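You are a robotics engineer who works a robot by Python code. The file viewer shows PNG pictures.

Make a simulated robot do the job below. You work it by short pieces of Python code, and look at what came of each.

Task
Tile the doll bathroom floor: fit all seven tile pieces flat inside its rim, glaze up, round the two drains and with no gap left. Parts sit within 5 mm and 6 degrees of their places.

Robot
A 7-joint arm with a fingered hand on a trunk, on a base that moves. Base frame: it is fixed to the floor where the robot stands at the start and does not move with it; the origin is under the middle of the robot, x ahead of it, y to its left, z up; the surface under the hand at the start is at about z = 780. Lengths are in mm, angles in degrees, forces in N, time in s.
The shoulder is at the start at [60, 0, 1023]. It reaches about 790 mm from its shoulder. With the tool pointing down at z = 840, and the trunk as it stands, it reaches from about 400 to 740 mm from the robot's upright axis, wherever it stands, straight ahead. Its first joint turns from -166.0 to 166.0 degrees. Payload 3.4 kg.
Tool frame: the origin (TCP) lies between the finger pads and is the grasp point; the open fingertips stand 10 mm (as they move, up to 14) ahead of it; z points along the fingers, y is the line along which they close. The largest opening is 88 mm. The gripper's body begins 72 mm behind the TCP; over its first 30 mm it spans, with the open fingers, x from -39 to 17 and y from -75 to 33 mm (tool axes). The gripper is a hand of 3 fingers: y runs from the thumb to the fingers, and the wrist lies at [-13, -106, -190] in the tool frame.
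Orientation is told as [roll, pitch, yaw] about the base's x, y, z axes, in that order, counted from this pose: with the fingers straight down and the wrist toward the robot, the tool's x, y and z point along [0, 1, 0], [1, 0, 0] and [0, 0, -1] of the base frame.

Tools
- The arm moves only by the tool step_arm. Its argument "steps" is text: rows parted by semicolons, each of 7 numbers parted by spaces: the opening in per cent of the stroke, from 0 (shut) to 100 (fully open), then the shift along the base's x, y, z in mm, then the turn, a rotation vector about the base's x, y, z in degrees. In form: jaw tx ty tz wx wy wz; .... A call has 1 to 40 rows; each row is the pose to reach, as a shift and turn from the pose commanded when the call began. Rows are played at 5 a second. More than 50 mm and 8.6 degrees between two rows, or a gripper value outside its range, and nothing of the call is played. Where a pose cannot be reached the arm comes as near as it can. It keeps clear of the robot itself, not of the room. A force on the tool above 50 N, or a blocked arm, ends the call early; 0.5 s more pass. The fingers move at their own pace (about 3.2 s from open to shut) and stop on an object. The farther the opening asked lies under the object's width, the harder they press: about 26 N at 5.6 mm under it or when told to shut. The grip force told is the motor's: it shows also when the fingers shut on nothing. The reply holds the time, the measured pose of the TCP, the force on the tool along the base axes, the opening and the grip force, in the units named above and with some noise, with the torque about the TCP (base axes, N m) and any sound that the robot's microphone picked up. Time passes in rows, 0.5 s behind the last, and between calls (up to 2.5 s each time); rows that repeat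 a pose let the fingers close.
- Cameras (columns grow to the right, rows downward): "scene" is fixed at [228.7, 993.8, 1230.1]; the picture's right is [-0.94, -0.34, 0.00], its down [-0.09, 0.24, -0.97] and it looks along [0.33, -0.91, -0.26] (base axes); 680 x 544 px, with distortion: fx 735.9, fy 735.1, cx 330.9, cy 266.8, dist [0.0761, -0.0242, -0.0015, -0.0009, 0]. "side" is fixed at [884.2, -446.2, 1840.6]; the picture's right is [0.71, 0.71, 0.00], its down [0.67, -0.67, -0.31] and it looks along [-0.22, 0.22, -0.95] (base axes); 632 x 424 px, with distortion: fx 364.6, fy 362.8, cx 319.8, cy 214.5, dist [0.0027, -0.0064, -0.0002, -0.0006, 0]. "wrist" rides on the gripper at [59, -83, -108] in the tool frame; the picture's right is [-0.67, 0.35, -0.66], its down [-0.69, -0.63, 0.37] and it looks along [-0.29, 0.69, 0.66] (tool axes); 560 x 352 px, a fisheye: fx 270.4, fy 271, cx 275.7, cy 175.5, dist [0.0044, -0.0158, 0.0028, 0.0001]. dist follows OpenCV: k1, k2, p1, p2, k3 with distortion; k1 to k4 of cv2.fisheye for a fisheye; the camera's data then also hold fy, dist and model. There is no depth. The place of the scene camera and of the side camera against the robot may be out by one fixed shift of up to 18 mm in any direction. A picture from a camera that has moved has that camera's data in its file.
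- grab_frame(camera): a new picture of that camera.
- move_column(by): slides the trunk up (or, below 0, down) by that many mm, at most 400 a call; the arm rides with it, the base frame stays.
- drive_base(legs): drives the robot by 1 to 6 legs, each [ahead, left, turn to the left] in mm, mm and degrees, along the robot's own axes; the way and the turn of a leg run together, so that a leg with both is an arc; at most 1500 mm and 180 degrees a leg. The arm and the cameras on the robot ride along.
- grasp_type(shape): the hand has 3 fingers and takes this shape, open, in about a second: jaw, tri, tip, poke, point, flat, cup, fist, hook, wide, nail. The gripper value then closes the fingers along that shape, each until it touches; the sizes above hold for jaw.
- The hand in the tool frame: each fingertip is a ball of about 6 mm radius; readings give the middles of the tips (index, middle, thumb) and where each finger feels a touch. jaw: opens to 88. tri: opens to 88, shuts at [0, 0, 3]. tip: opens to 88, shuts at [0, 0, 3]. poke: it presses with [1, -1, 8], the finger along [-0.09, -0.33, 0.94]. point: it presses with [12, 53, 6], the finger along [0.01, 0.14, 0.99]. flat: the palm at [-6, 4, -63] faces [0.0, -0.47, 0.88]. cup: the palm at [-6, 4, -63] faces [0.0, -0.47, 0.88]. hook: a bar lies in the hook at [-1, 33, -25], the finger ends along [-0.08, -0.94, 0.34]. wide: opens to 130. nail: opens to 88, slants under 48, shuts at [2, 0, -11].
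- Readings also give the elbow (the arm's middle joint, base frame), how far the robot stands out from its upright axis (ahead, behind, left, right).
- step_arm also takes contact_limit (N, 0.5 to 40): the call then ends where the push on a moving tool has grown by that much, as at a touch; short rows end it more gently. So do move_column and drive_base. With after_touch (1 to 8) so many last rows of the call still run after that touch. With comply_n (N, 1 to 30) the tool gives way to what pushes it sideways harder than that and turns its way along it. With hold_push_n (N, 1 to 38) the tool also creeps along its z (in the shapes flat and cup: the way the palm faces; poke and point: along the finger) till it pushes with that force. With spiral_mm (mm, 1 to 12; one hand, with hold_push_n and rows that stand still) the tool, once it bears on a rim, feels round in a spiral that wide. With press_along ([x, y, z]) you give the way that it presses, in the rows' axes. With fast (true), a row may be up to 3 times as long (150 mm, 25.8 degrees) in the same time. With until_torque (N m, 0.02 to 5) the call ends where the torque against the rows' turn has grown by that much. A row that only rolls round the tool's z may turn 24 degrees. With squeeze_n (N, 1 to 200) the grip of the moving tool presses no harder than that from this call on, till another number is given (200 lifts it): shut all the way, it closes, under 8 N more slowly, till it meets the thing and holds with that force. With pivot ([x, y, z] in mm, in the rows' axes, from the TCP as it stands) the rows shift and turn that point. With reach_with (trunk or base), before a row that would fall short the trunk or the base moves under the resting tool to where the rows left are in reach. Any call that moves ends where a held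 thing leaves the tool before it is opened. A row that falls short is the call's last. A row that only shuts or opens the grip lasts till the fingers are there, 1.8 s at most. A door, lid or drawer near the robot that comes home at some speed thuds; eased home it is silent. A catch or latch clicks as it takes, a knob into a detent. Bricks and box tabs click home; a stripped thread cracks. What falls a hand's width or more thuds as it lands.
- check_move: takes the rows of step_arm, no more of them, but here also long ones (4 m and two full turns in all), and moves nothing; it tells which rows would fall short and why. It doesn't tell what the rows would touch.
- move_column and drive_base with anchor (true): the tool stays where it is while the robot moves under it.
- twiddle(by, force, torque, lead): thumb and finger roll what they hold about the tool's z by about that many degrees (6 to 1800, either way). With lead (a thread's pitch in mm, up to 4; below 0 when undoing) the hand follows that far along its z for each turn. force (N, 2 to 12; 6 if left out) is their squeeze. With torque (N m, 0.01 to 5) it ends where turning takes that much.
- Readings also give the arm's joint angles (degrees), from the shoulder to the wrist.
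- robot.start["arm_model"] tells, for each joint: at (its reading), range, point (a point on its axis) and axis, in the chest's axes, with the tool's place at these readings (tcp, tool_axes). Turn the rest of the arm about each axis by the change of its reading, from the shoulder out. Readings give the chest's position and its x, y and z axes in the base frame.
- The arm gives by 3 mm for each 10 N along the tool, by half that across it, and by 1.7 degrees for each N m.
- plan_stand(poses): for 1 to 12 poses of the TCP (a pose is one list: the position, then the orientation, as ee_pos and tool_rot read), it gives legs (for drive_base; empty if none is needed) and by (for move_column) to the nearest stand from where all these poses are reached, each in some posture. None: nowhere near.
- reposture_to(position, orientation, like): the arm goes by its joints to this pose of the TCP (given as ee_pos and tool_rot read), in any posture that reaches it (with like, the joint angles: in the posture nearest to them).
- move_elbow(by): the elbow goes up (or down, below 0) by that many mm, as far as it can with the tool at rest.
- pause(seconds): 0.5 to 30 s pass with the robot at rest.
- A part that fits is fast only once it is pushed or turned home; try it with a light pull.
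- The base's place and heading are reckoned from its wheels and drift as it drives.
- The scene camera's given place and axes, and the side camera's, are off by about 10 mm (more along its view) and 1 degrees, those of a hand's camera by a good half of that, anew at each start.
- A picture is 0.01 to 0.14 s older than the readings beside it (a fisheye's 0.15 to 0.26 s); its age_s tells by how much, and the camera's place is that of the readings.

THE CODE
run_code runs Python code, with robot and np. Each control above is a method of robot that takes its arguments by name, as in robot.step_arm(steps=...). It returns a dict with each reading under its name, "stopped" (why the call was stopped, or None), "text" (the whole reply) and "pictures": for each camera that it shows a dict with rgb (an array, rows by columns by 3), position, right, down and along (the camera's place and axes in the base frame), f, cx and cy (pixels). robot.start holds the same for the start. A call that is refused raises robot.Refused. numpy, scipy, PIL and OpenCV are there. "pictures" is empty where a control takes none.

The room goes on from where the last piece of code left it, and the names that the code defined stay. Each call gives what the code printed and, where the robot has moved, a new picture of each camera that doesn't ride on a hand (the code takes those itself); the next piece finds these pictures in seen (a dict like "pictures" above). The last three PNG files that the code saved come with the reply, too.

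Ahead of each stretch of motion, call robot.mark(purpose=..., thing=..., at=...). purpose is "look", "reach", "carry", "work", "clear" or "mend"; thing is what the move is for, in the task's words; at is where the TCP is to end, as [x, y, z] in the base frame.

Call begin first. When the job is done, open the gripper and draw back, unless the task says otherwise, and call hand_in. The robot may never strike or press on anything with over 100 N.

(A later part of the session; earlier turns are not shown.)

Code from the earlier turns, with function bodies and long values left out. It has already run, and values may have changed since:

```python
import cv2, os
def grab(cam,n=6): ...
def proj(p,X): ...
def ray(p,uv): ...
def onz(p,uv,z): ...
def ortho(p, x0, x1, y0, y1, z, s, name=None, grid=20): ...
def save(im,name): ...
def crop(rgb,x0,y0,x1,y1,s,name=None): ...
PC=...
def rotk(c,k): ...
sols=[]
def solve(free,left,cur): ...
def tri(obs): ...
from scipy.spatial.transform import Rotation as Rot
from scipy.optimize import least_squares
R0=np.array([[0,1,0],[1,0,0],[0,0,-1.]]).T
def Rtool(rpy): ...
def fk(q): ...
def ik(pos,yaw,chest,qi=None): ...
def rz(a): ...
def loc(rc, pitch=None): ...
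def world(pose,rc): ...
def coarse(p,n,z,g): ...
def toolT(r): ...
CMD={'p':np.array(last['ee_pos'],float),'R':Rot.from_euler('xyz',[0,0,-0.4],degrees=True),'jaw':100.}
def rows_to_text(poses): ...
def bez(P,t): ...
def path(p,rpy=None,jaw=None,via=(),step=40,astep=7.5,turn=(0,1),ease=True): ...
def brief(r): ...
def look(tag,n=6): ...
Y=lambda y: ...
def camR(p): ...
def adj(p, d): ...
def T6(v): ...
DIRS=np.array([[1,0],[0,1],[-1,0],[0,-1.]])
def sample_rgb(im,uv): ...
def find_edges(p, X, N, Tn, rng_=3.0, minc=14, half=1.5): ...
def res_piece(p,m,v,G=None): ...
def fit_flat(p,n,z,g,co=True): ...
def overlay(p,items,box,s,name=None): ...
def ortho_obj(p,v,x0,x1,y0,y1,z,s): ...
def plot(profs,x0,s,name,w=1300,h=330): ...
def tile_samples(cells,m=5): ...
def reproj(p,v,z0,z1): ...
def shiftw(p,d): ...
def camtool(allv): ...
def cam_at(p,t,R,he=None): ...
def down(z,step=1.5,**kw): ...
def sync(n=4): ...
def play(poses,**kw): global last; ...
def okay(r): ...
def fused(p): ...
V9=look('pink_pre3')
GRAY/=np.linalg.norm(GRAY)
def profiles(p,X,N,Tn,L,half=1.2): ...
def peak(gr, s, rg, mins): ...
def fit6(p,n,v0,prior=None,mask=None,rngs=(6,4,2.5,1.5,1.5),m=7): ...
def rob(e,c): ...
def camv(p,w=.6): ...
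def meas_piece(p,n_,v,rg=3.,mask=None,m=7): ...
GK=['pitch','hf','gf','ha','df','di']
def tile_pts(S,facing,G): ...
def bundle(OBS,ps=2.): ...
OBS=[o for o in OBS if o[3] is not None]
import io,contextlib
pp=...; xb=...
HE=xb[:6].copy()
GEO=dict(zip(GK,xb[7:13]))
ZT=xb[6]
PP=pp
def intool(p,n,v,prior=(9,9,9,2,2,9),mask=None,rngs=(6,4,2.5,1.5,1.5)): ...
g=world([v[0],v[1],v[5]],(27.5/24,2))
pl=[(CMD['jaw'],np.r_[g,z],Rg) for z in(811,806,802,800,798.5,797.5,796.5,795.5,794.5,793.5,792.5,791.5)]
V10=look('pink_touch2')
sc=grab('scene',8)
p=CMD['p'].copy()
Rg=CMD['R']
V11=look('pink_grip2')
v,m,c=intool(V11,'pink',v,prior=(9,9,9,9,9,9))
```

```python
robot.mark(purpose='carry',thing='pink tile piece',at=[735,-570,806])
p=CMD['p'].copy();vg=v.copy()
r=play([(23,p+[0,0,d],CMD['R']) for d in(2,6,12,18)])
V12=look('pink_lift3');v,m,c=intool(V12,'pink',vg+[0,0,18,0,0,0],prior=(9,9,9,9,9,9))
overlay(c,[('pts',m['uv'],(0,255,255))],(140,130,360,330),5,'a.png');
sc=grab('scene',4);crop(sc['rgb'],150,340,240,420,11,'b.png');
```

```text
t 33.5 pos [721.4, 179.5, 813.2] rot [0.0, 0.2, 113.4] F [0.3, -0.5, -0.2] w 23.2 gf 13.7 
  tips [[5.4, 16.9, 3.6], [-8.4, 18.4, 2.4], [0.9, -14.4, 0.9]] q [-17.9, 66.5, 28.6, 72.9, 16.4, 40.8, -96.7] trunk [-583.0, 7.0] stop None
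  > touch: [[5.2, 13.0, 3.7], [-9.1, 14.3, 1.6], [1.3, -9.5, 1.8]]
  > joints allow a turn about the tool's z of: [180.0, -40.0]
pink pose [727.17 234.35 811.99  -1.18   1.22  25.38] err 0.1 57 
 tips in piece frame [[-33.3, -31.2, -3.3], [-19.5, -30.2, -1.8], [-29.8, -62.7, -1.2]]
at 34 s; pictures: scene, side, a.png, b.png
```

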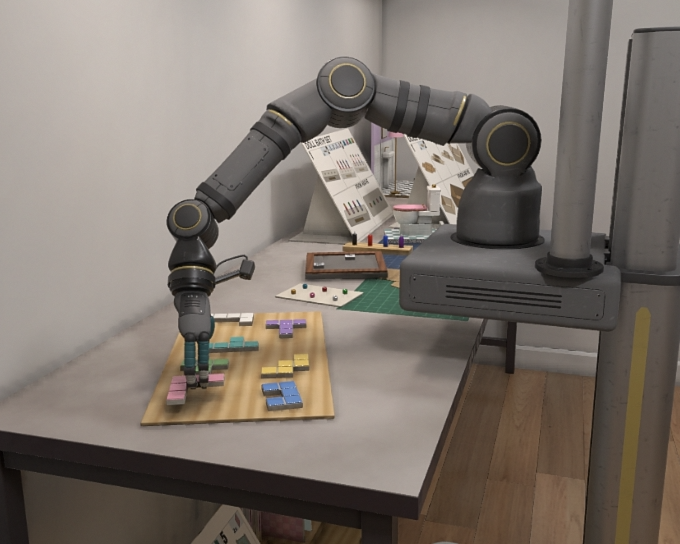

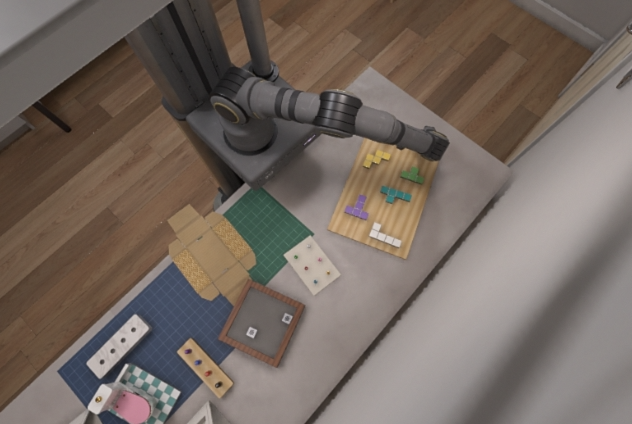

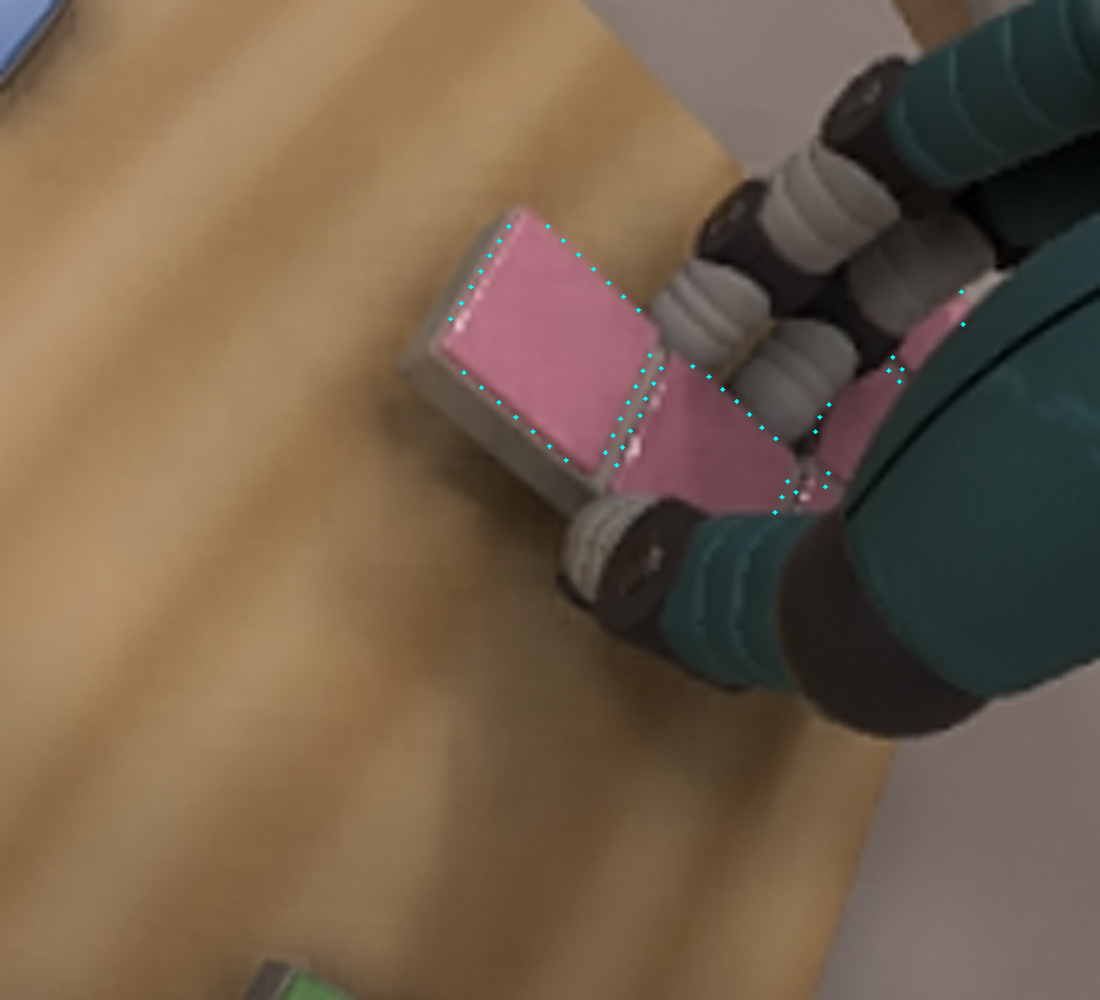

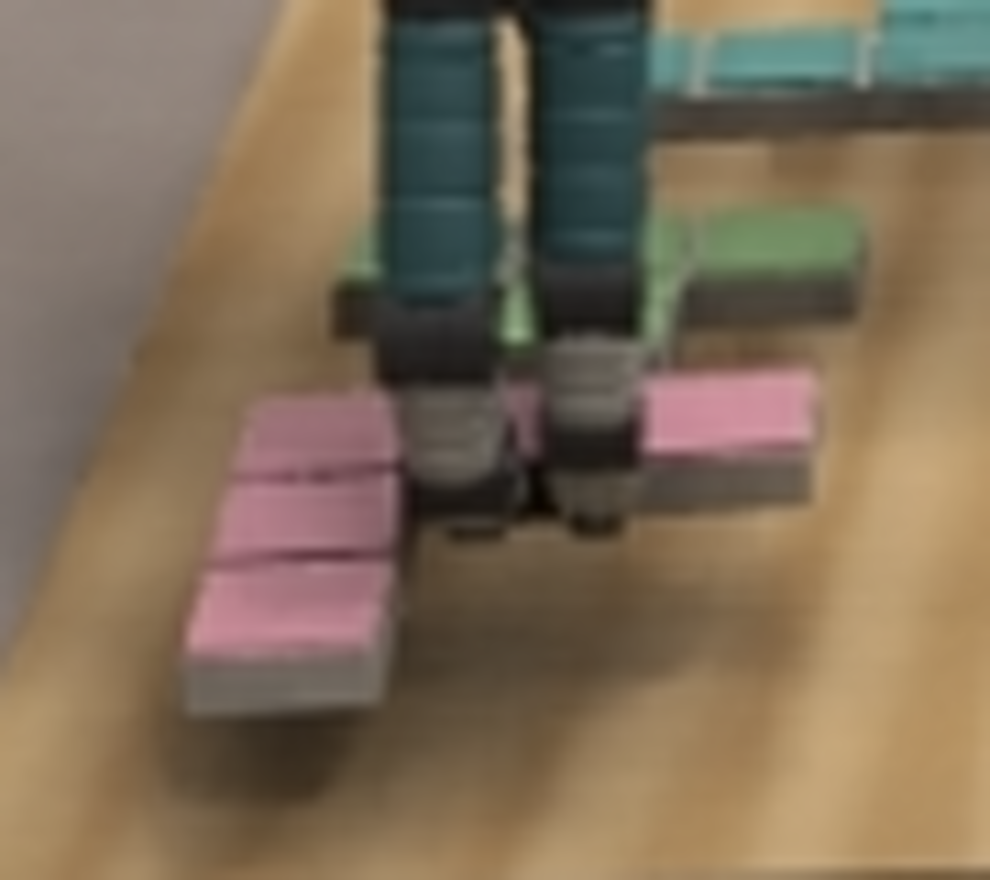

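```python
def held_from(v):
    Ro,to=T6(v);R=CMD['R'].as_matrix();return R.T@Ro,R.T@(to-CMD['p'])
def held_pose(H):
    R=CMD['R'].as_matrix();return np.r_[CMD['p']+R@H[1],Rot.from_matrix(R@H[0]).as_euler('xyz',degrees=True)]
H=held_from(v)
pl=path([728,-560,858],[0,0,-71],via=[[725,178,900],[900,100,910],[900,-350,930],[740,-540,900]],turn=(0.04,.96),step=42,astep=7.6)
print(len(pl));print([(p.round(0).tolist(),round(R.as_euler('xyz',degrees=True)[2])) for j,p,R in pl])
k=14
q=robot.check_move(steps=rows_to_text(pl[:24]))['text'];print(q)
if 'every row' in q:
    r=play(pl[:k]);V13=look('carry_mid');v,m,c=intool(V13,'pink',held_pose(H),prior=(9,9,9,9,9,9))
    save(crop(V13['rgb'],0,0,560,352,2),'a.png')
    q=robot.check_move(steps=rows_to_text(pl[k:]))['text'];print(q)
    if okay(r) and 'every row' in q and np.abs(v[3:5]).max()<6:
        r=play(pl[k:]);V14=look('frame1',10);v,m,c=intool(V14,'pink',held_pose(H),prior=(9,9,9,9,9,9))
        save(crop(V14['rgb'],0,0,560,352,2),'b.png')
```

```text
29
[([724.0, 178.0, 825.0], 114), ([733.0, 172.0, 844.0], 113), ([751.0, 155.0, 863.0], 106), ([768.0, 132.0, 874.0], 99), ([783.0, 107.0, 883.0], 91), ([795.0, 80.0, 889.0], 84), ([806.0, 52.0, 894.0], 76), ([815.0, 23.0, 898.0], 69), ([822.0, -7.0, 901.0], 62), ([827.0, -37.0, 903.0], 54), ([832.0, -67.0, 905.0], 47), ([835.0, -98.0, 907.0], 40), ([836.0, -128.0, 908.0], 32), ([837.0, -159.0, 909.0], 25), ([836.0, -189.0, 909.0], 17), ([834.0, -220.0, 909.0], 10), ([832.0, -250.0, 909.0], 3), ([828.0, -281.0, 908.0], -5), ([823.0, -311.0, 907.0], -12), ([817.0, -341.0, 906.0], -20), ([810.0, -371.0, 904.0], -27), ([802.0, -400.0, 901.0], -34), ([793.0, -429.0, 899.0], -42), ([782.0, -458.0, 895.0], -49), ([770.0, -485.0, 890.0], -56), ([757.0, -512.0, 884.0], -64), ([743.0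, -538.0, 875.0], -71), ([732.0, -554.0, 866.0], -71), ([728.0, -560.0, 858.0], -71)]
every row is in reach
fingertips at the last pose, as now bent (base frame): [[797.0, -467.0, 892.0], [787.0, -477.0, 892.0], [774.0, -446.0, 894.0]]
t 37.9 pos [836.7, -157.6, 907.7] rot [-0.3, -0.1, 24.5] F [0.1, -0.3, -0.4] w 22.0 gf 9.4 
  tips [[4.2, 15.8, 3.1], [-9.5, 16.7, 1.7], [-0.1, -14.6, 1.8]] q [26.1, 30.6, 27.4, 115.0, 44.1, 6.4, -73.7] trunk [-583.0, 7.0] stop None
  > touch: [[3.7, 13.0, 3.7], [-9.1, 12.7, 1.8], [0.6, -9.8, 2.8]]
  > joints allow a turn about the tool's z of: [20.0, -160.0]
pink pose [ 892.18 -163.92  908.26    0.06   -0.12  -64.44] err 0.08 56 
 tips in piece frame [[-32.5, -31.9, -2.5], [-18.8, -31.2, -1.2], [-28.6, -62.4, -1.2]]
every row is in reach
fingertips at the last pose, as now bent (base frame): [[737.0, -574.0, 855.0], [725.0, -579.0, 856.0], [724.0, -547.0, 856.0]]
t 41.6 pos [728.9, -560.3, 859.8] rot [-0.4, 0.1, -71.2] F [0.0, 0.0, -0.2] w 21.8 gf 7.4 
  tips [[4.3, 15.8, 3.1], [-9.3, 17.5, 3.4], [0.9, -15.6, 1.8]] q [-0.8, 56.1, -50.6, 104.0, 75.8, 13.6, -24.4] trunk [-583.0, 7.0] stop None
  > touch: [[5.1, 11.6, 2.9], [-8.9, 11.9, 4.4], [1.8, -11.5, 2.2]]
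  > joints allow a turn about the tool's z of: [0.0, 0.0]
pink pose [ 718.01 -612.86  850.24   -1.67   11.63 -159.99] err 0.12 64 
 tips in piece frame [[-31.8, -30.3, -2.7], [-18.4, -28.9, -0.2], [-29.3, -61.8, -1.7]]
at 42 s; pictures: scene, side, a.png, b.png
```

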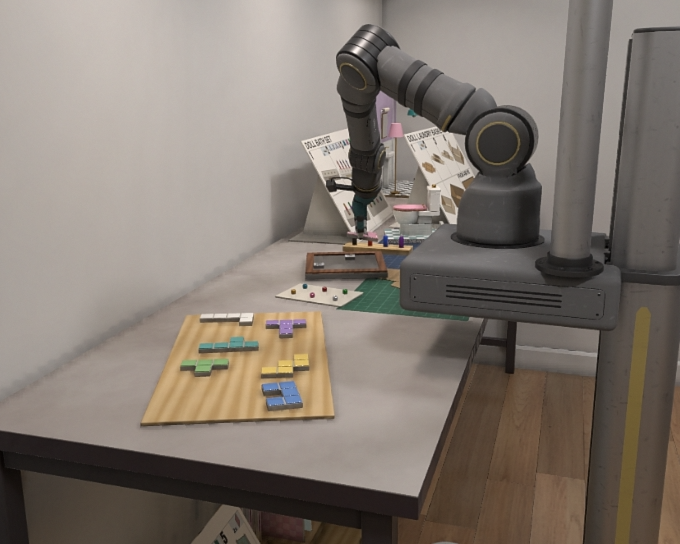

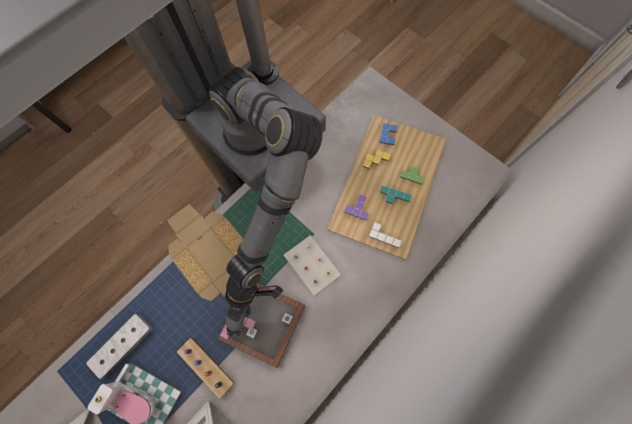

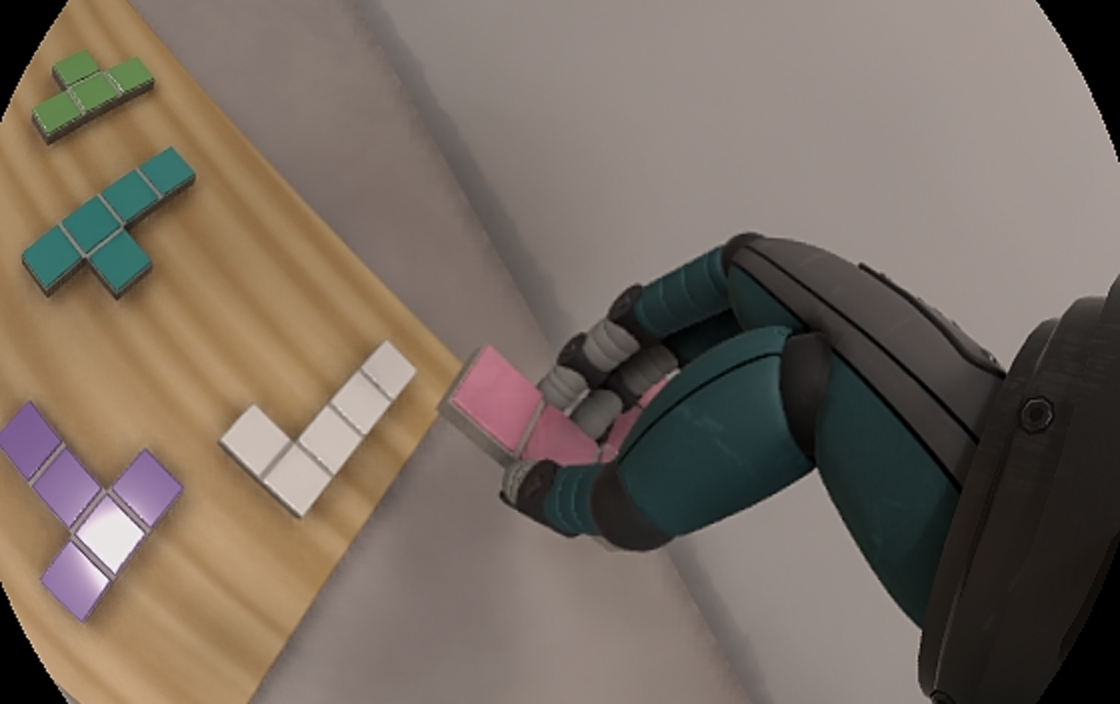

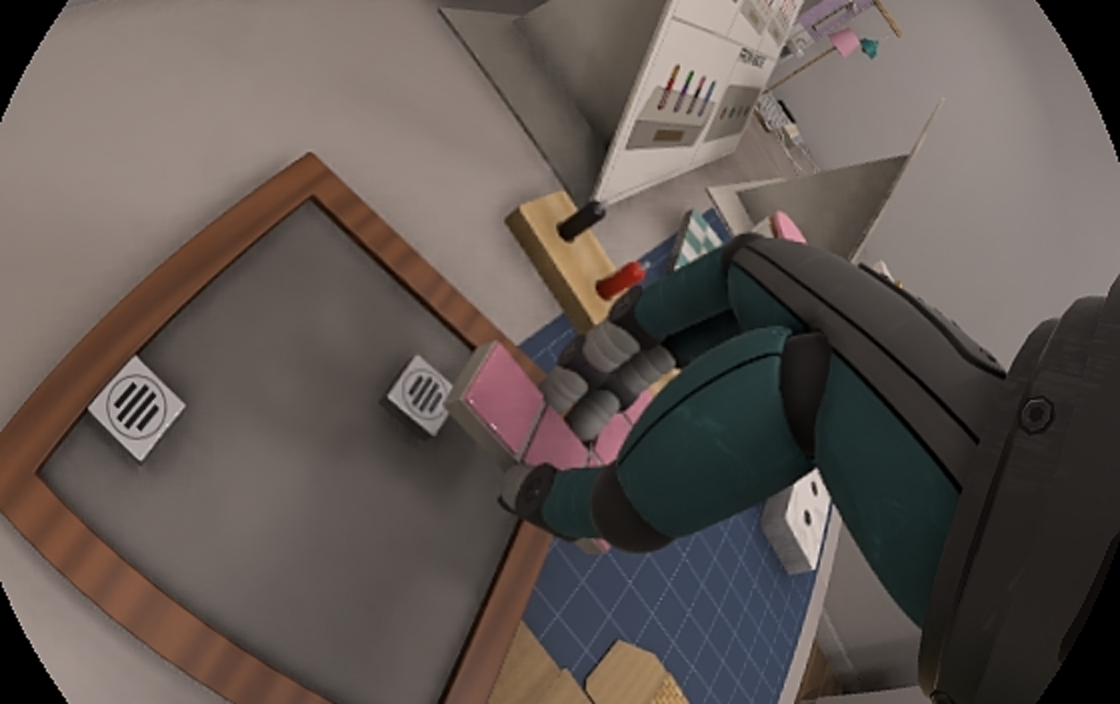

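```python
V15=look('frame1b',10);v,m,c=intool(V15,'pink',v,prior=(9,9,9,9,9,9))
t,R=camv(V15);c=cam_at(V15,t,R)
cs=onz(c,[[18.3,235.7],[156.7,98.2]],802);print(cs,np.linalg.norm(cs[0]-cs[1]))
yaw=np.degrees(np.arctan2(*(cs[0]-cs[1])[[1,0]]))-90;o=cs[0,:2]+rz(yaw)@[-12.5,-12.5];print(o,yaw)
FV=np.array([o[0],o[1],797,0,0,yaw])
save(ortho_obj(c,FV,-160,40,-160,40,5,5),'a.png')
crop(V15['rgb'],0,160,110,260,10,'b.png');crop(V15['rgb'],130,65,280,230,7,'c.png');
```

```text
pink pose [ 717.98 -612.89  850.22   -1.65   11.63 -160.01] err 0.11 63 
 tips in piece frame [[-31.8, -30.3, -2.6], [-18.4, -28.9, -0.1], [-29.3, -61.8, -1.7]]
[[ 799.14 -441.01  802.  ]
 [ 847.2  -573.64  802.  ]] 141.06501118099138
[ 791.65 -457.02] 19.91669280852625
at 42 s; pictures: a.png, b.png, c.png
```

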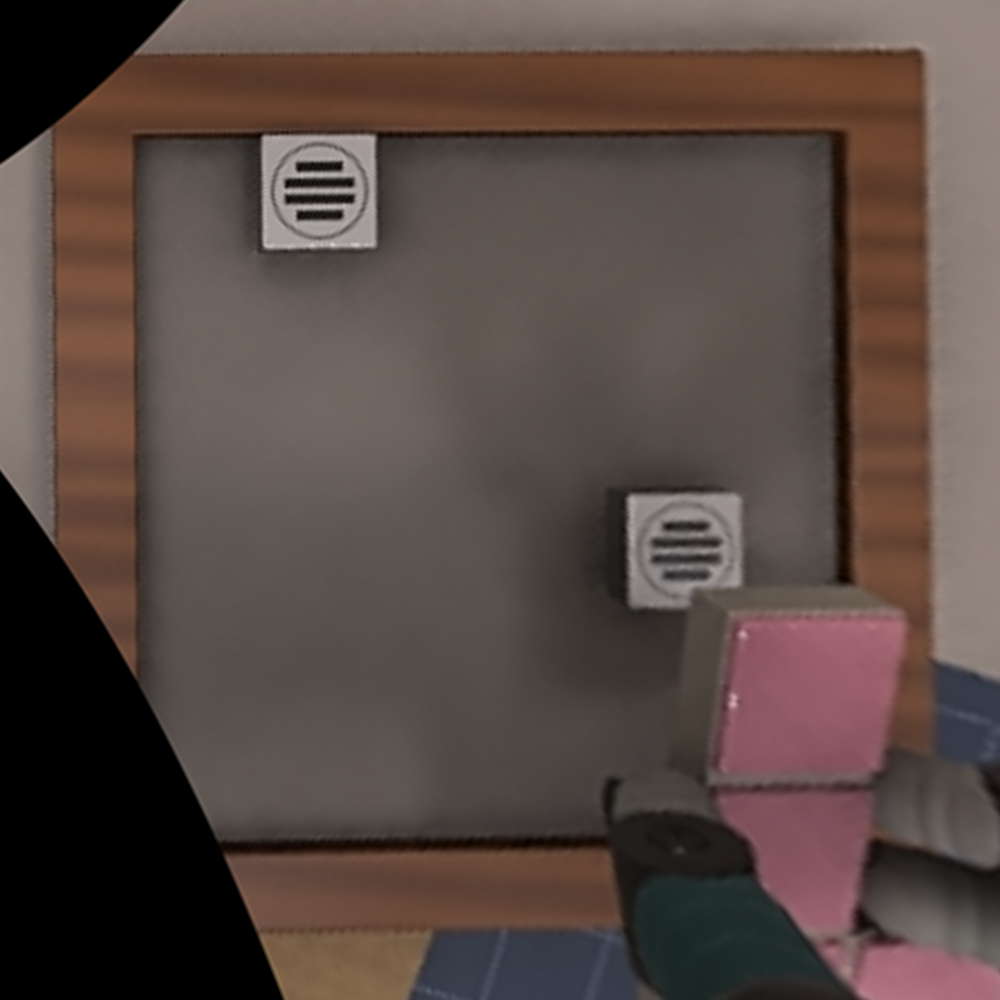

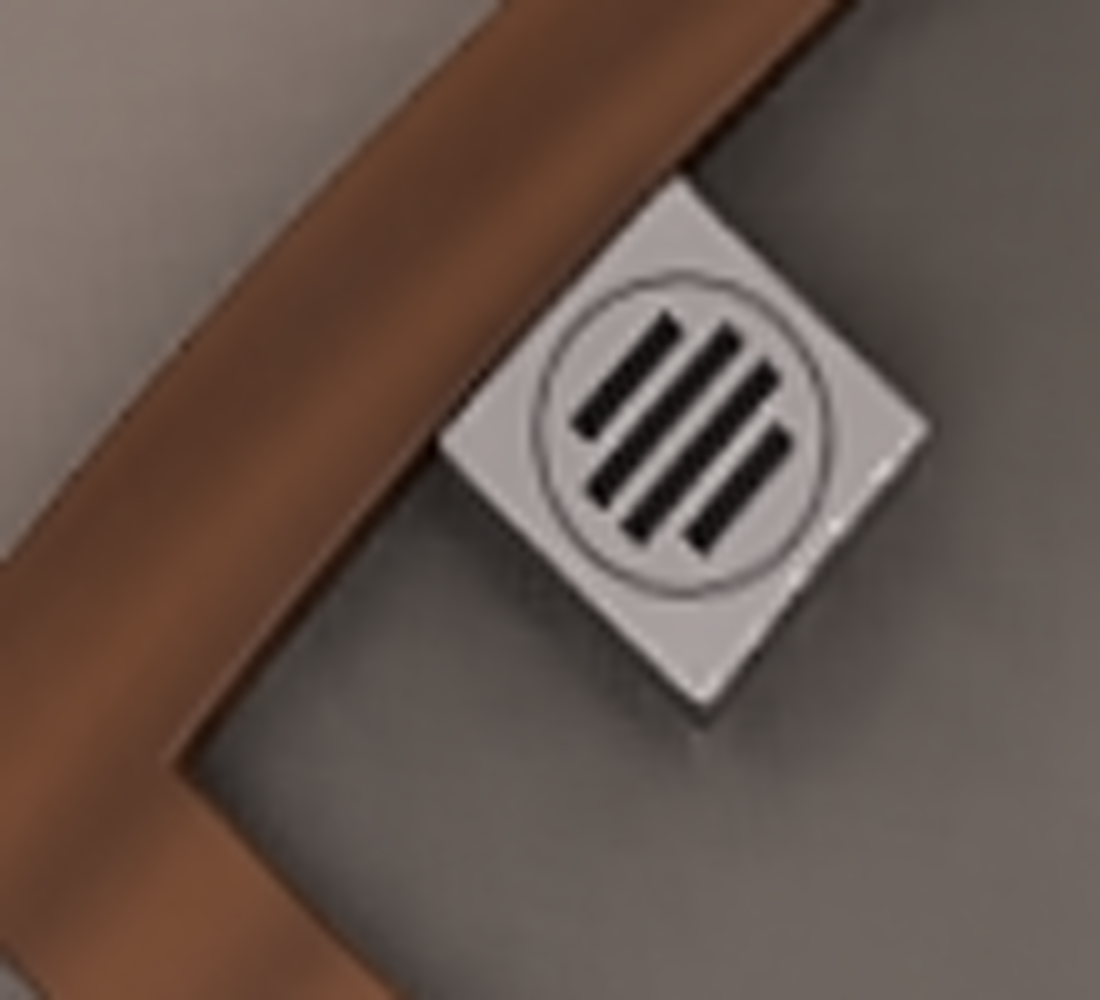

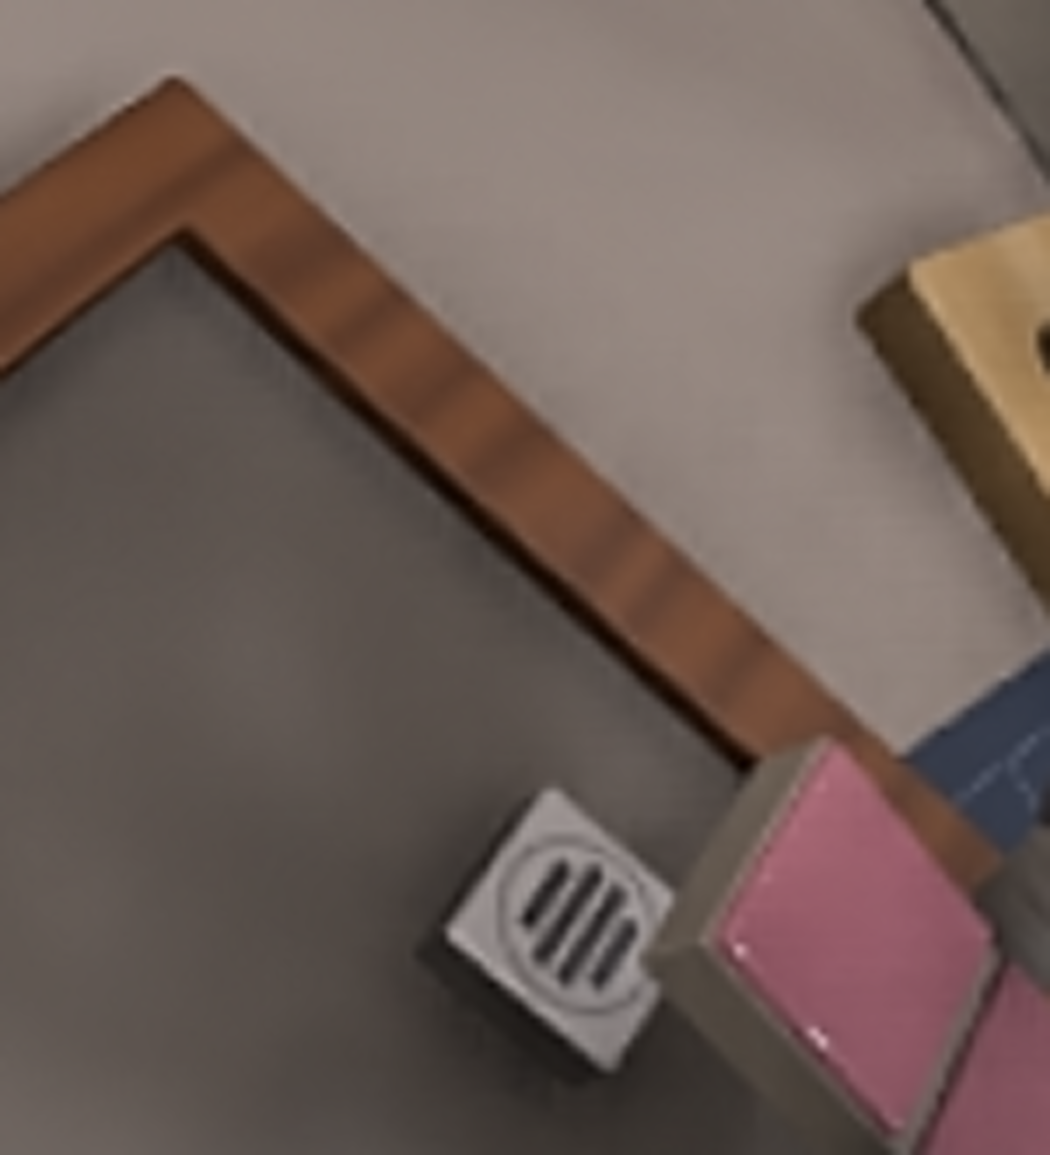

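```python
FG={'cg':0.5,'wr':16.,'zd':3.5,'hd':11.5,'zf':-4.}
DRAINS=[(0,1),(3,4)]
def frame_samples():
    S=[]
    for d in DIRS:
        for u in np.arange(-67.5,68,4.5): S.append((0,-60,-60,d[0],d[1],u));S.append((3,-60,-60,d[0],d[1],u))
        for u in np.arange(-81,82,4.5): S.append((1,-60,-60,d[0],d[1],u))
        for r_,c_ in DRAINS:
            for u in np.linspace(-8,8,9): S.append((2,-24*r_,-24*c_,d[0],d[1],u))
    return np.array(S,float)
FS=frame_samples()
def frame_pts(S,G):
    k=S[:,0].astype(int);n=S[:,3:5];t=np.c_[-n[:,1],n[:,0]]
    h=np.array([72+G['cg'],72+G['cg']+G['wr'],G['hd'],72+G['cg']])[k];z=np.array([0,0,G['zd'],G['zf']])[k]
    return np.c_[S[:,1:3]+n*h[:,None]+t*S[:,5:6],z]
def meas_frame(p,v,rg,mask=None,G=None):
    G=G or FG;R,t=T6(v);S=FS;k=S[:,0].astype(int)
    N=np.c_[S[:,3:5],np.zeros(len(S))]*np.array([-1,1,1,-1])[k][:,None]@R.T;Tn=np.cross(R[:,2],N)
    X=frame_pts(S,G)@R.T+t
    uv,n,s,pr,ok=profiles(p,X,N,Tn,rg+3,1.8)
    ch=pr[...,0]-1.15*pr[...,2];lum=pr@GRAY
    g=np.where((k<2)[:,None],ch,np.where((k==2)[:,None],lum,-pr[...,2]))
    ins=pr[:,:4].mean(1);out=pr[:,-4:].mean(1)
    brown=(ins[:,0]>1.25*ins[:,1])&(ins[:,1]>1.08*ins[:,2])&(ins[:,0]>45)
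    ok&=np.where(k<2,brown,True)
    ok&=np.where(k==1,out[:,0]-1.15*out[:,2]<15,True)
    ok&=np.where(k==2,(ins.min(1)>85)&(ins.max(1)<1.25*ins.min(1)),True)
    wpx=((uv-proj(p,X-R[:,2]*G['zf']))*n).sum(1);ok&=np.where(k==3,wpx>2,True)
    if mask is not None: ok&=~mask(uv)
    off=peak(-np.gradient(g,.25,axis=1),s,rg,np.full(len(S),5.));ok&=np.isfinite(off)
    return {'S':S[ok],'uv':(uv+n*off[:,None])[ok],'n':n[ok]}
def res_frame(p,m,v,G=None):
    R,t=T6(v);return ((proj(p,frame_pts(m['S'],G or FG)@R.T+t)-m['uv'])*m['n']).sum(1)
def hand_img(p):
    c=cam_at(p,np.zeros(3),np.eye(3));tp=proj(c,np.array(p['r']['fingertips']))
    im=np.zeros((352,560),np.uint8)
    def hull(cs):
        P=np.concatenate([np.array(q)+r_*np.c_[np.cos(np.arange(16)*np.pi/8),np.sin(np.arange(16)*np.pi/8)] for q,r_ in cs])
        cv2.fillConvexPoly(im,cv2.convexHull(P.round().astype(np.int32)),1)
    hull([(tp[2],14),(tp[2]+[14,2],16)]);hull([(tp[2]+[14,2],16),((314,253),25)]);hull([((320,250),27),((360,205),35),((400,195),35),((365,240),27)])
    hull([(tp[0],11),(tp[1],11),(tp[0]+[10,-15],12),((316,154),13),((325,180),13)]);hull([((316,154),13),((325,175),14),((372,132),18),((400,190),30),((480,190),30)])
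    im[100:,400:]=1
    return im
def piece_img(c,n,v,im=None,grow=0.):
    im=np.zeros((352,560),np.uint8) if im is None else im;R,t=T6(v)
    for cell in PC[n]:
        X=np.array([[*(loc(cell)+(11.7+grow)*np.array(s)),z] for s in((1,1),(1,-1),(-1,-1),(-1,1)) for z in(0,-8)])@R.T+t
        cv2.fillConvexPoly(im,cv2.convexHull(proj(c,X).round().astype(np.int32)),1)
    return im
def mk(im,d=2):
    im=cv2.dilate(im,np.ones((2*d+1,2*d+1),np.uint8))
    return lambda uv:im[uv[:,1].round().clip(0,351).astype(int),uv[:,0].round().clip(0,559).astype(int)]>0
t,R=CMD['p'],CMD['R'].as_matrix()@R0;c=cam_at(V15,t,R)
cs=onz(c,[[18.3,235.7],[156.2,97.2]],797.5);o=cs[0,:2]+rz(yaw)@[-12.5,-12.5];FV=np.array([o[0],o[1],797.5,0,0,yaw+.2])
mi=piece_img(c,'pink',v,hand_img(V15));mask=mk(mi,3)
FK=list(FG)
for rg in(5,4,3,2,1.5,1.5):
    m=meas_frame(c,FV,rg,mask)
    if rg>2.5: m={k:a[m['S'][:,0]<3] for k,a in m.items()}
    g0=np.array([FG[k] for k in FK])
    r_=least_squares(lambda x:np.r_[rob(res_frame(c,m,x[:6],dict(zip(FK,x[6:]))),.2*rg),.02*(x[6:]-g0)],np.r_[FV,g0])
    FV=r_.x[:6];FG=dict(zip(FK,r_.x[6:]))
    e=res_frame(c,m,FV);print(FV,r_.x[6:],np.median(abs(e)),len(e))
print(.2*np.sqrt(np.diag(np.linalg.inv(r_.jac.T@r_.jac))))
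for k in range(4):
    for d in DIRS:
        s=(m['S'][:,0]==k)&(m['S'][:,3]==d[0])&(m['S'][:,4]==d[1])
        if s.sum(): print(k,d,s.sum(),e[s].mean().round(2),e[s].std().round(2))
im=overlay(c,[('pts',m['uv'],(0,255,255))],(0,40,400,352),3)
cont,_=cv2.findContours(cv2.resize(mi[40:352,:400],None,fx=3,fy=3,interpolation=cv2.INTER_NEAREST),cv2.RETR_LIST,cv2.CHAIN_APPROX_NONE);cv2.drawContours(im,cont,-1,(255,255,0),1);save(im,'a.png')
```

```text
[ 791.98 -456.58  793.31   -0.42    0.75   20.37] [ 0.72 17.62  6.23 11.37 -4.  ] 0.13904172573120305 224
[ 791.95 -456.55  793.5    -0.43    0.67   20.36] [ 0.67 17.58  6.16 11.35 -4.  ] 0.14378019639388323 232
[ 791.91 -456.52  793.8    -0.45    0.59   20.36] [ 0.63 17.51  5.99 11.35 -4.  ] 0.1261833295399195 235
[ 791.85 -456.48  794.29   -0.37    0.55   20.37] [ 0.57 17.43  5.73 11.34 -2.09] 0.11421877397184016 269
[ 791.84 -456.48  794.35   -0.45    0.45   20.36] [ 0.56 17.39  5.69 11.34 -2.09] 0.10915459155241472 230
[ 791.84 -456.47  794.38   -0.46    0.44   20.36] [ 0.55 17.38  5.68 11.34 -2.09] 0.10247837321497529 227
[ 0.05  0.04  0.23  0.05  0.06  0.02  0.05  0.04  0.12  0.02 10.  ]
0 [1. 0.] 31 0.09 0.29
0 [0. 1.] 23 0.12 0.19
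0 [-1.  0.] 16 -0.26 0.29
0 [ 0. -1.] 9 -1.16 0.51
1 [1. 0.] 33 0.06 0.1
1 [0. 1.] 17 0.03 0.11
1 [-1.  0.] 9 -0.39 0.31
1 [ 0. -1.] 26 -0.06 0.07
2 [1. 0.] 18 -0.04 0.07
2 [0. 1.] 18 0.04 0.1
2 [-1.  0.] 12 0.05 0.17
2 [ 0. -1.] 15 0.03 0.13
at 42 s; pictures: a.png
```

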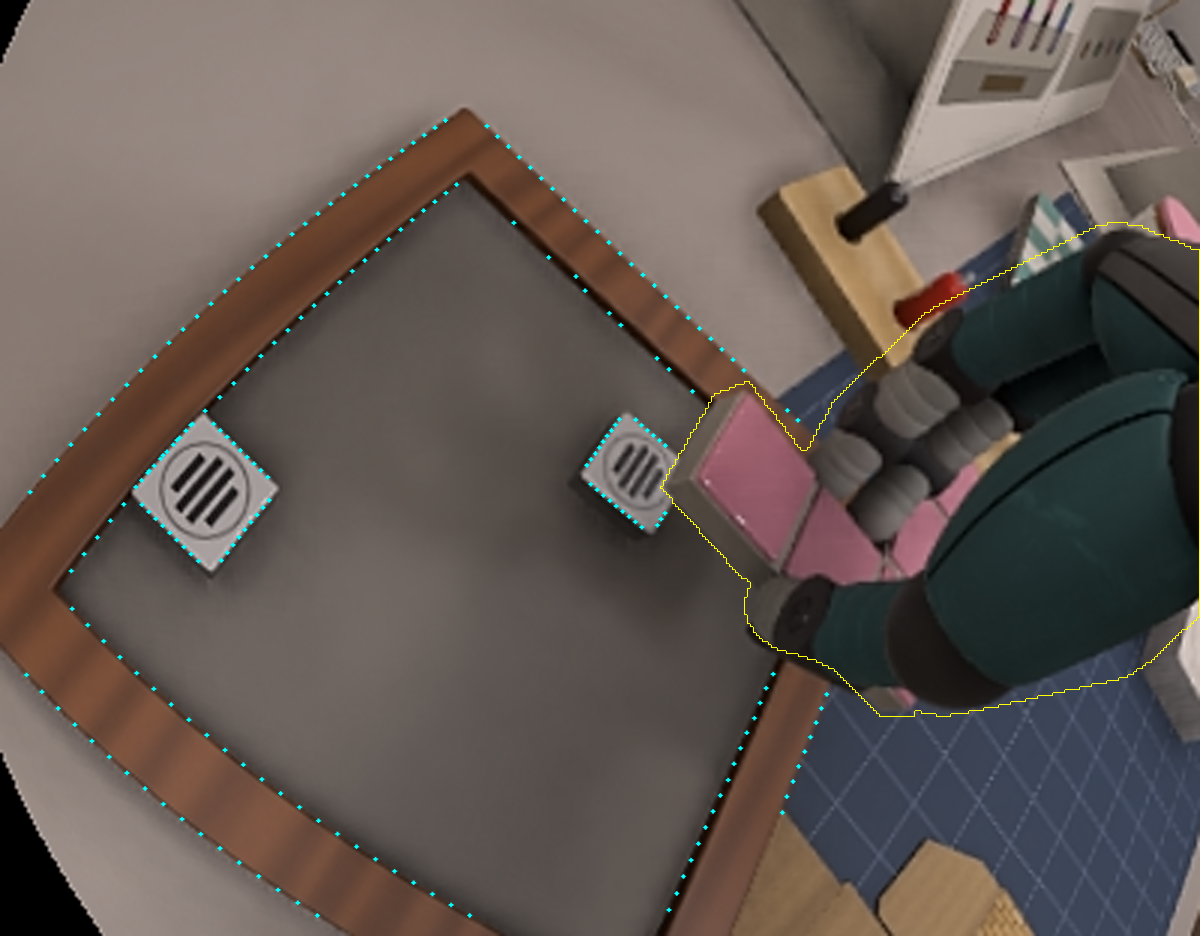

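```python
def meas_frame(p,v,rg,mask=None,G=None):
    G=G or FG;R,t=T6(v);S=FS;k=S[:,0].astype(int)
    N=np.c_[S[:,3:5],np.zeros(len(S))]*np.array([-1,1,1,-1])[k][:,None]@R.T;Tn=np.cross(R[:,2],N)
    X=frame_pts(S,G)@R.T+t
    uv,n,s,pr,ok=profiles(p,X,N,Tn,rg+3,1.8)
    wpx=((proj(p,X+R[:,2]*G['zf'])-uv)*n).sum(1)   # seen width of the face under the edge
    ch=pr[...,0]-1.15*pr[...,2];lum=pr@GRAY
    g=np.where((k<2)[:,None],ch,np.where((k==2)[:,None],lum,-pr[...,2]))
    g=np.where(((k==0)&(wpx>0))[:,None],pr[...,0],g)
    ins=pr[:,:4].mean(1);out=pr[:,-4:].mean(1)
    brown=(ins[:,0]>1.25*ins[:,1])&(ins[:,1]>1.08*ins[:,2])&(ins[:,0]>45)
    ok&=np.where(k<2,brown,True)
    ok&=np.where(k==1,(out[:,0]-1.15*out[:,2]<15)&(wpx<0.3),True)
    ok&=np.where(k==2,(ins.min(1)>85)&(ins.max(1)<1.25*ins.min(1))|(rg>2.6),True)
    ok&=np.where(k==3,wpx>1.8,True)
    if mask is not None: ok&=~mask(uv)
    off=peak(-np.gradient(g,.25,axis=1),s,rg,np.full(len(S),5.));ok&=np.isfinite(off)
    return {'S':S[ok],'uv':(uv+n*off[:,None])[ok],'n':n[ok]}
FG={'cg':0.5,'wr':16.,'zd':3.5,'hd':11.4,'zf':-4.};FV=np.array([791.9,-456.5,797,0,0,20.3])
for rg in(3,2.5,2,1.5,1.5):
    m=meas_frame(c,FV,rg,mask)
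    g0=np.array([FG[k] for k in FK])
    r_=least_squares(lambda x:np.r_[rob(res_frame(c,m,x[:6],dict(zip(FK,x[6:]))),.3*rg),.02*(x[6:]-g0)],np.r_[FV,g0])
    FV=r_.x[:6];FG=dict(zip(FK,r_.x[6:]))
    e=res_frame(c,m,FV);print(FV,r_.x[6:],np.median(abs(e)),len(e))
print(.2*np.sqrt(np.diag(np.linalg.inv(r_.jac.T@r_.jac))))
for k in range(4):
    for d in DIRS:
        s=(m['S'][:,0]==k)&(m['S'][:,3]==d[0])&(m['S'][:,4]==d[1])
        if s.sum(): print(k,d,s.sum(),e[s].mean().round(2),e[s].std().round(2))
im=overlay(c,[('pts',m['uv'],(0,255,255))],(0,60,300,352),4,'a.png')
# check of the camera mount on the board picture taken on the way
t,R=camv(V13);c13=cam_at(V13,t,R)
for n in('green','teal','white','purple'):
    g=PP[n];print(n,g,*[fit6(c13,n,[g[0],g[1],ZT,0,0,g[2]],prior=(30,30,9,9,9,9))[i] for i in(0,2)])
```

```text
[ 791.48 -456.3   797.02    0.17    0.21   20.53] [ 1.09 16.2   4.34 11.3  -3.98] 0.08200088212571766 269
[ 791.49 -456.31  797.      0.16    0.21   20.53] [ 1.1  16.2   4.34 11.3  -3.98] 0.08253808861752204 271
[ 791.49 -456.31  796.97    0.16    0.21   20.52] [ 1.1  16.2   4.36 11.31 -3.97] 0.08158738510724078 271
[ 791.49 -456.31  796.93    0.14    0.21   20.52] [ 1.11 16.21  4.39 11.31 -3.96] 0.07896406061669639 271
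[ 791.49 -456.31  796.93    0.14    0.21   20.52] [ 1.11 16.21  4.39 11.31 -3.96] 0.0772032377178522 271
[0.04 0.04 0.2  0.04 0.05 0.02 0.05 0.03 0.1  0.02 0.06]
0 [1. 0.] 31 0.03 0.2
0 [0. 1.] 22 0.0 0.07
0 [-1.  0.] 16 0.15 0.21
0 [ 0. -1.] 19 -0.05 0.09
1 [1. 0.] 33 0.09 0.04
1 [0. 1.] 16 -0.13 0.05
1 [-1.  0.] 9 0.02 0.17
1 [ 0. -1.] 26 -0.05 0.05
2 [1. 0.] 18 -0.07 0.11
2 [0. 1.] 18 0.02 0.04
2 [-1.  0.] 12 0.15 0.14
2 [ 0. -1.] 15 -0.04 0.07
3 [-1.  0.] 17 -0.14 0.12
3 [ 0. -1.] 19 0.09 0.05
green [782.25 119.13  23.  ] [781.11 120.75 793.94   0.54   0.95  23.61] 0.1126162872928783
teal [801.96  25.58  24.8 ] [800.26  25.63 795.74  -0.43   0.49  24.93] 0.11363386666562786
white [865.13 -83.13  22.27] [864.1  -82.94 794.03  -0.37  -0.3   22.31] 0.10291452549922028
purple [728.29 -66.27  23.15] [727.19 -66.08 795.73  -0.39  -0.59  22.85] 0.057350185239189486
at 42 s; pictures: a.png
```

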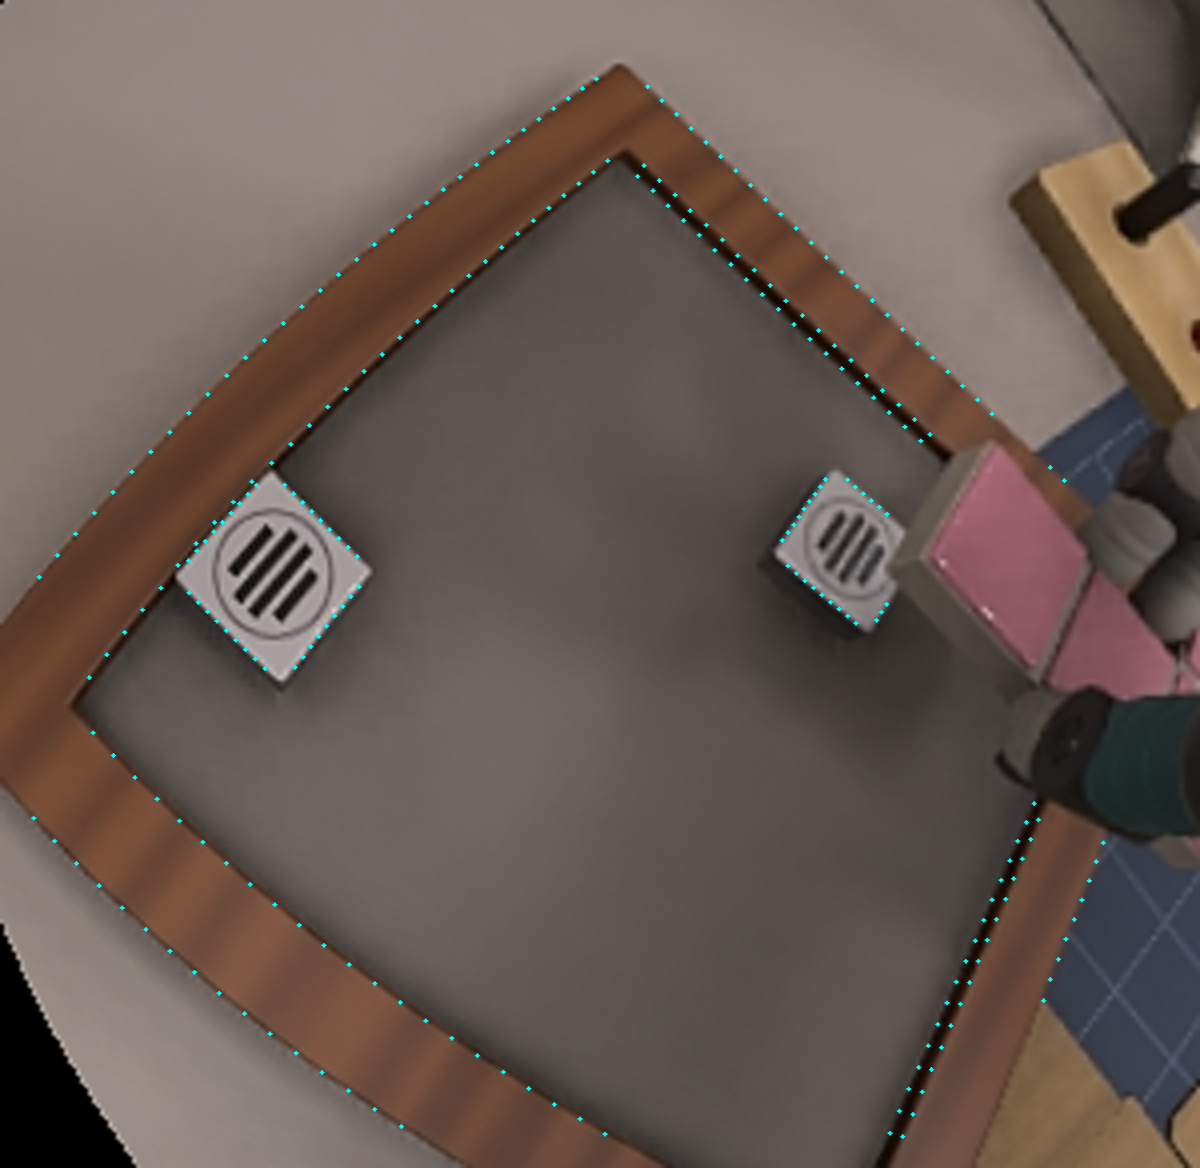

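```python
FG={'cg':1.05,'wr':16.15,'zd':4.25,'hd':11.32,'zf':-4.}
SOL=sols[0];TOP=4.2
OFF={'pink':(.5,0),'white':(.1,.4),'purple':(-.4,.15),'teal':(-.4,-.5),'blue':(.5,-.2),'green':(-.2,0),'yellow':(0,-.2)}
def M4(v):
    M=np.eye(4);M[:3,:3],M[:3,3]=T6(v);return M
def V6_(M): return np.r_[M[:3,3],Rot.from_matrix(M[:3,:3]).as_euler('xyz',degrees=True)]
def seat(n,h=0.,off=None):
    k,cs=SOL[n];o=np.array(cs[0])-np.array(rotk(PC[n][0],k));xy=loc(o)-np.array(OFF[n] if off is None else off)
    return np.array([xy[0],xy[1],TOP+h,0,0,90.*k])
PLACED={}   # piece pose in the frame
def fit_frame(c,FV,mi,rngs=(4,3,2,1.5),use=True):
    occ=mi.copy()
    for n,pv in PLACED.items(): piece_img(c,n,V6_(M4(FV)@M4(pv)),occ)
    v0=FV.copy()
    for rg in rngs:
        m=meas_frame(c,FV,rg,mk(occ,2))
        r_=least_squares(lambda x:np.r_[rob(res_frame(c,m,x),.2*rg),.2*(x-v0)/[9,9,3,.6,.6,3]],FV);FV=r_.x
    return FV,m,np.median(abs(res_frame(c,m,FV)))
def report(n,rel):
    nom=M4(seat(n,0,(0,0)));P=np.c_[loc(PC[n]),np.zeros(len(PC[n])),np.ones(len(PC[n]))]
    d=(P@M4(rel).T-P@nom.T)[:,:3];e=Rot.from_matrix(M4(rel)[:3,:3]@nom[:3,:3].T).as_euler('xyz',degrees=True)
    print(' ',n,'off (down,right,up)',(d.mean(0)*[-1,-1,1]).round(2),'angles',e.round(2),' cells',[(c,*(a*[-1,-1,1]).round(1).tolist()) for c,a in zip(SOL[n][1],d)])
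def survey(n,tag,prior=(9,9,9,9,9,9),box=(0,40,400,352),s=3,rngs=(6,4,2.5,1.5,1.5)):
    global FV,H,CV,cc
    CV=p=look(tag,8);cc=c=cam_at(p,CMD['p'],CMD['R'].as_matrix()@R0);hi=hand_img(p);items=[];mi=hi.copy()
    if n:
        v,m,e=fit6(c,n,held_pose(H),prior=prior,rngs=rngs);H=held_from(v);items.append(('pts',m['uv'],(0,255,255)));piece_img(c,n,v,mi)
        print('held',v,round(e,2),len(m['uv']))
    FV,mf,e=fit_frame(c,FV,mi);print('frame',FV,round(e,2),len(mf['uv']));items.append(('pts',mf['uv'],(255,255,0)))
    p['FV']=FV.copy();p['mi']=mi;p['c']=c
    if n: report(n,V6_(np.linalg.inv(M4(FV))@M4(v)))
    overlay(c,items,box,s,'a.png')
def tool_for(n,h,off=None):
    M=M4(FV)@M4(seat(n,h,off));R=M[:3,:3]@H[0].T
    return M[:3,3]-R@H[1],Rot.from_matrix(R).as_euler('xyz',degrees=True)
H=held_from(v)
p,e=tool_for('pink',14);print(p,e)
CMD['jaw']=17
pl=path(p,e,via=[[p[0],p[1],CMD['p'][2]-10]],astep=4,turn=(0,.8))
p0,e0=tool_for('pink',-2)
q=robot.check_move(steps=rows_to_text(pl+[(17,p0,pl[-1][2])]))['text'];print(len(pl),q)
if 'every row' in q:
    robot.mark(purpose='carry',thing='pink tile piece',at=list(p0))
    r=play(pl+[pl[-1]]);survey('pink','pink_h14')
```

```text
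[ 731.24 -557.59  816.03] [-11.81  -1.72 -70.44]
4 every row is in reach
fingertips at the last pose, as now bent (base frame): [[741.0, -571.0, 797.0], [728.0, -577.0, 800.0], [727.0, -542.0, 798.0]]
t 43.0 pos [731.1, -557.0, 816.9] rot [-11.7, -1.6, -70.6] F [-0.6, 0.2, -0.7] w 18.7 gf 14.1 
  tips [[3.6, 16.8, 2.8], [-9.0, 15.7, 3.4], [0.7, -13.5, 1.7]] q [-10.6, 76.1, -59.8, 96.6, 65.9, 19.6, -2.7] trunk [-583.0, 7.0] stop None
  > touch: [[4.3, 12.1, 3.4], [-8.0, 12.6, 3.8], [0.5, -11.0, 1.4]]
  > joints allow a turn about the tool's z of: [80.0, 0.0]
held [ 719.59 -611.11  814.12   -0.77    0.47 -160.83] 0.12 64
frame [ 791.18 -456.7   796.21    0.08    0.56   20.46] 0.1 248
  pink off (down,right,up) [ 0.47 -0.05 13.36] angles [ 0.69 -1.04 -1.28]  cells [((5, 5), 1.2, -0.4, 12.7), ((5, 4), 0.7, -0.4, 13.0), ((5, 3), 0.1, -0.4, 13.3), ((4, 3), 0.2, 0.2, 13.7), ((3, 3), 0.2, 0.7, 14.1)]
at 43 s; pictures: scene, side, a.png
```

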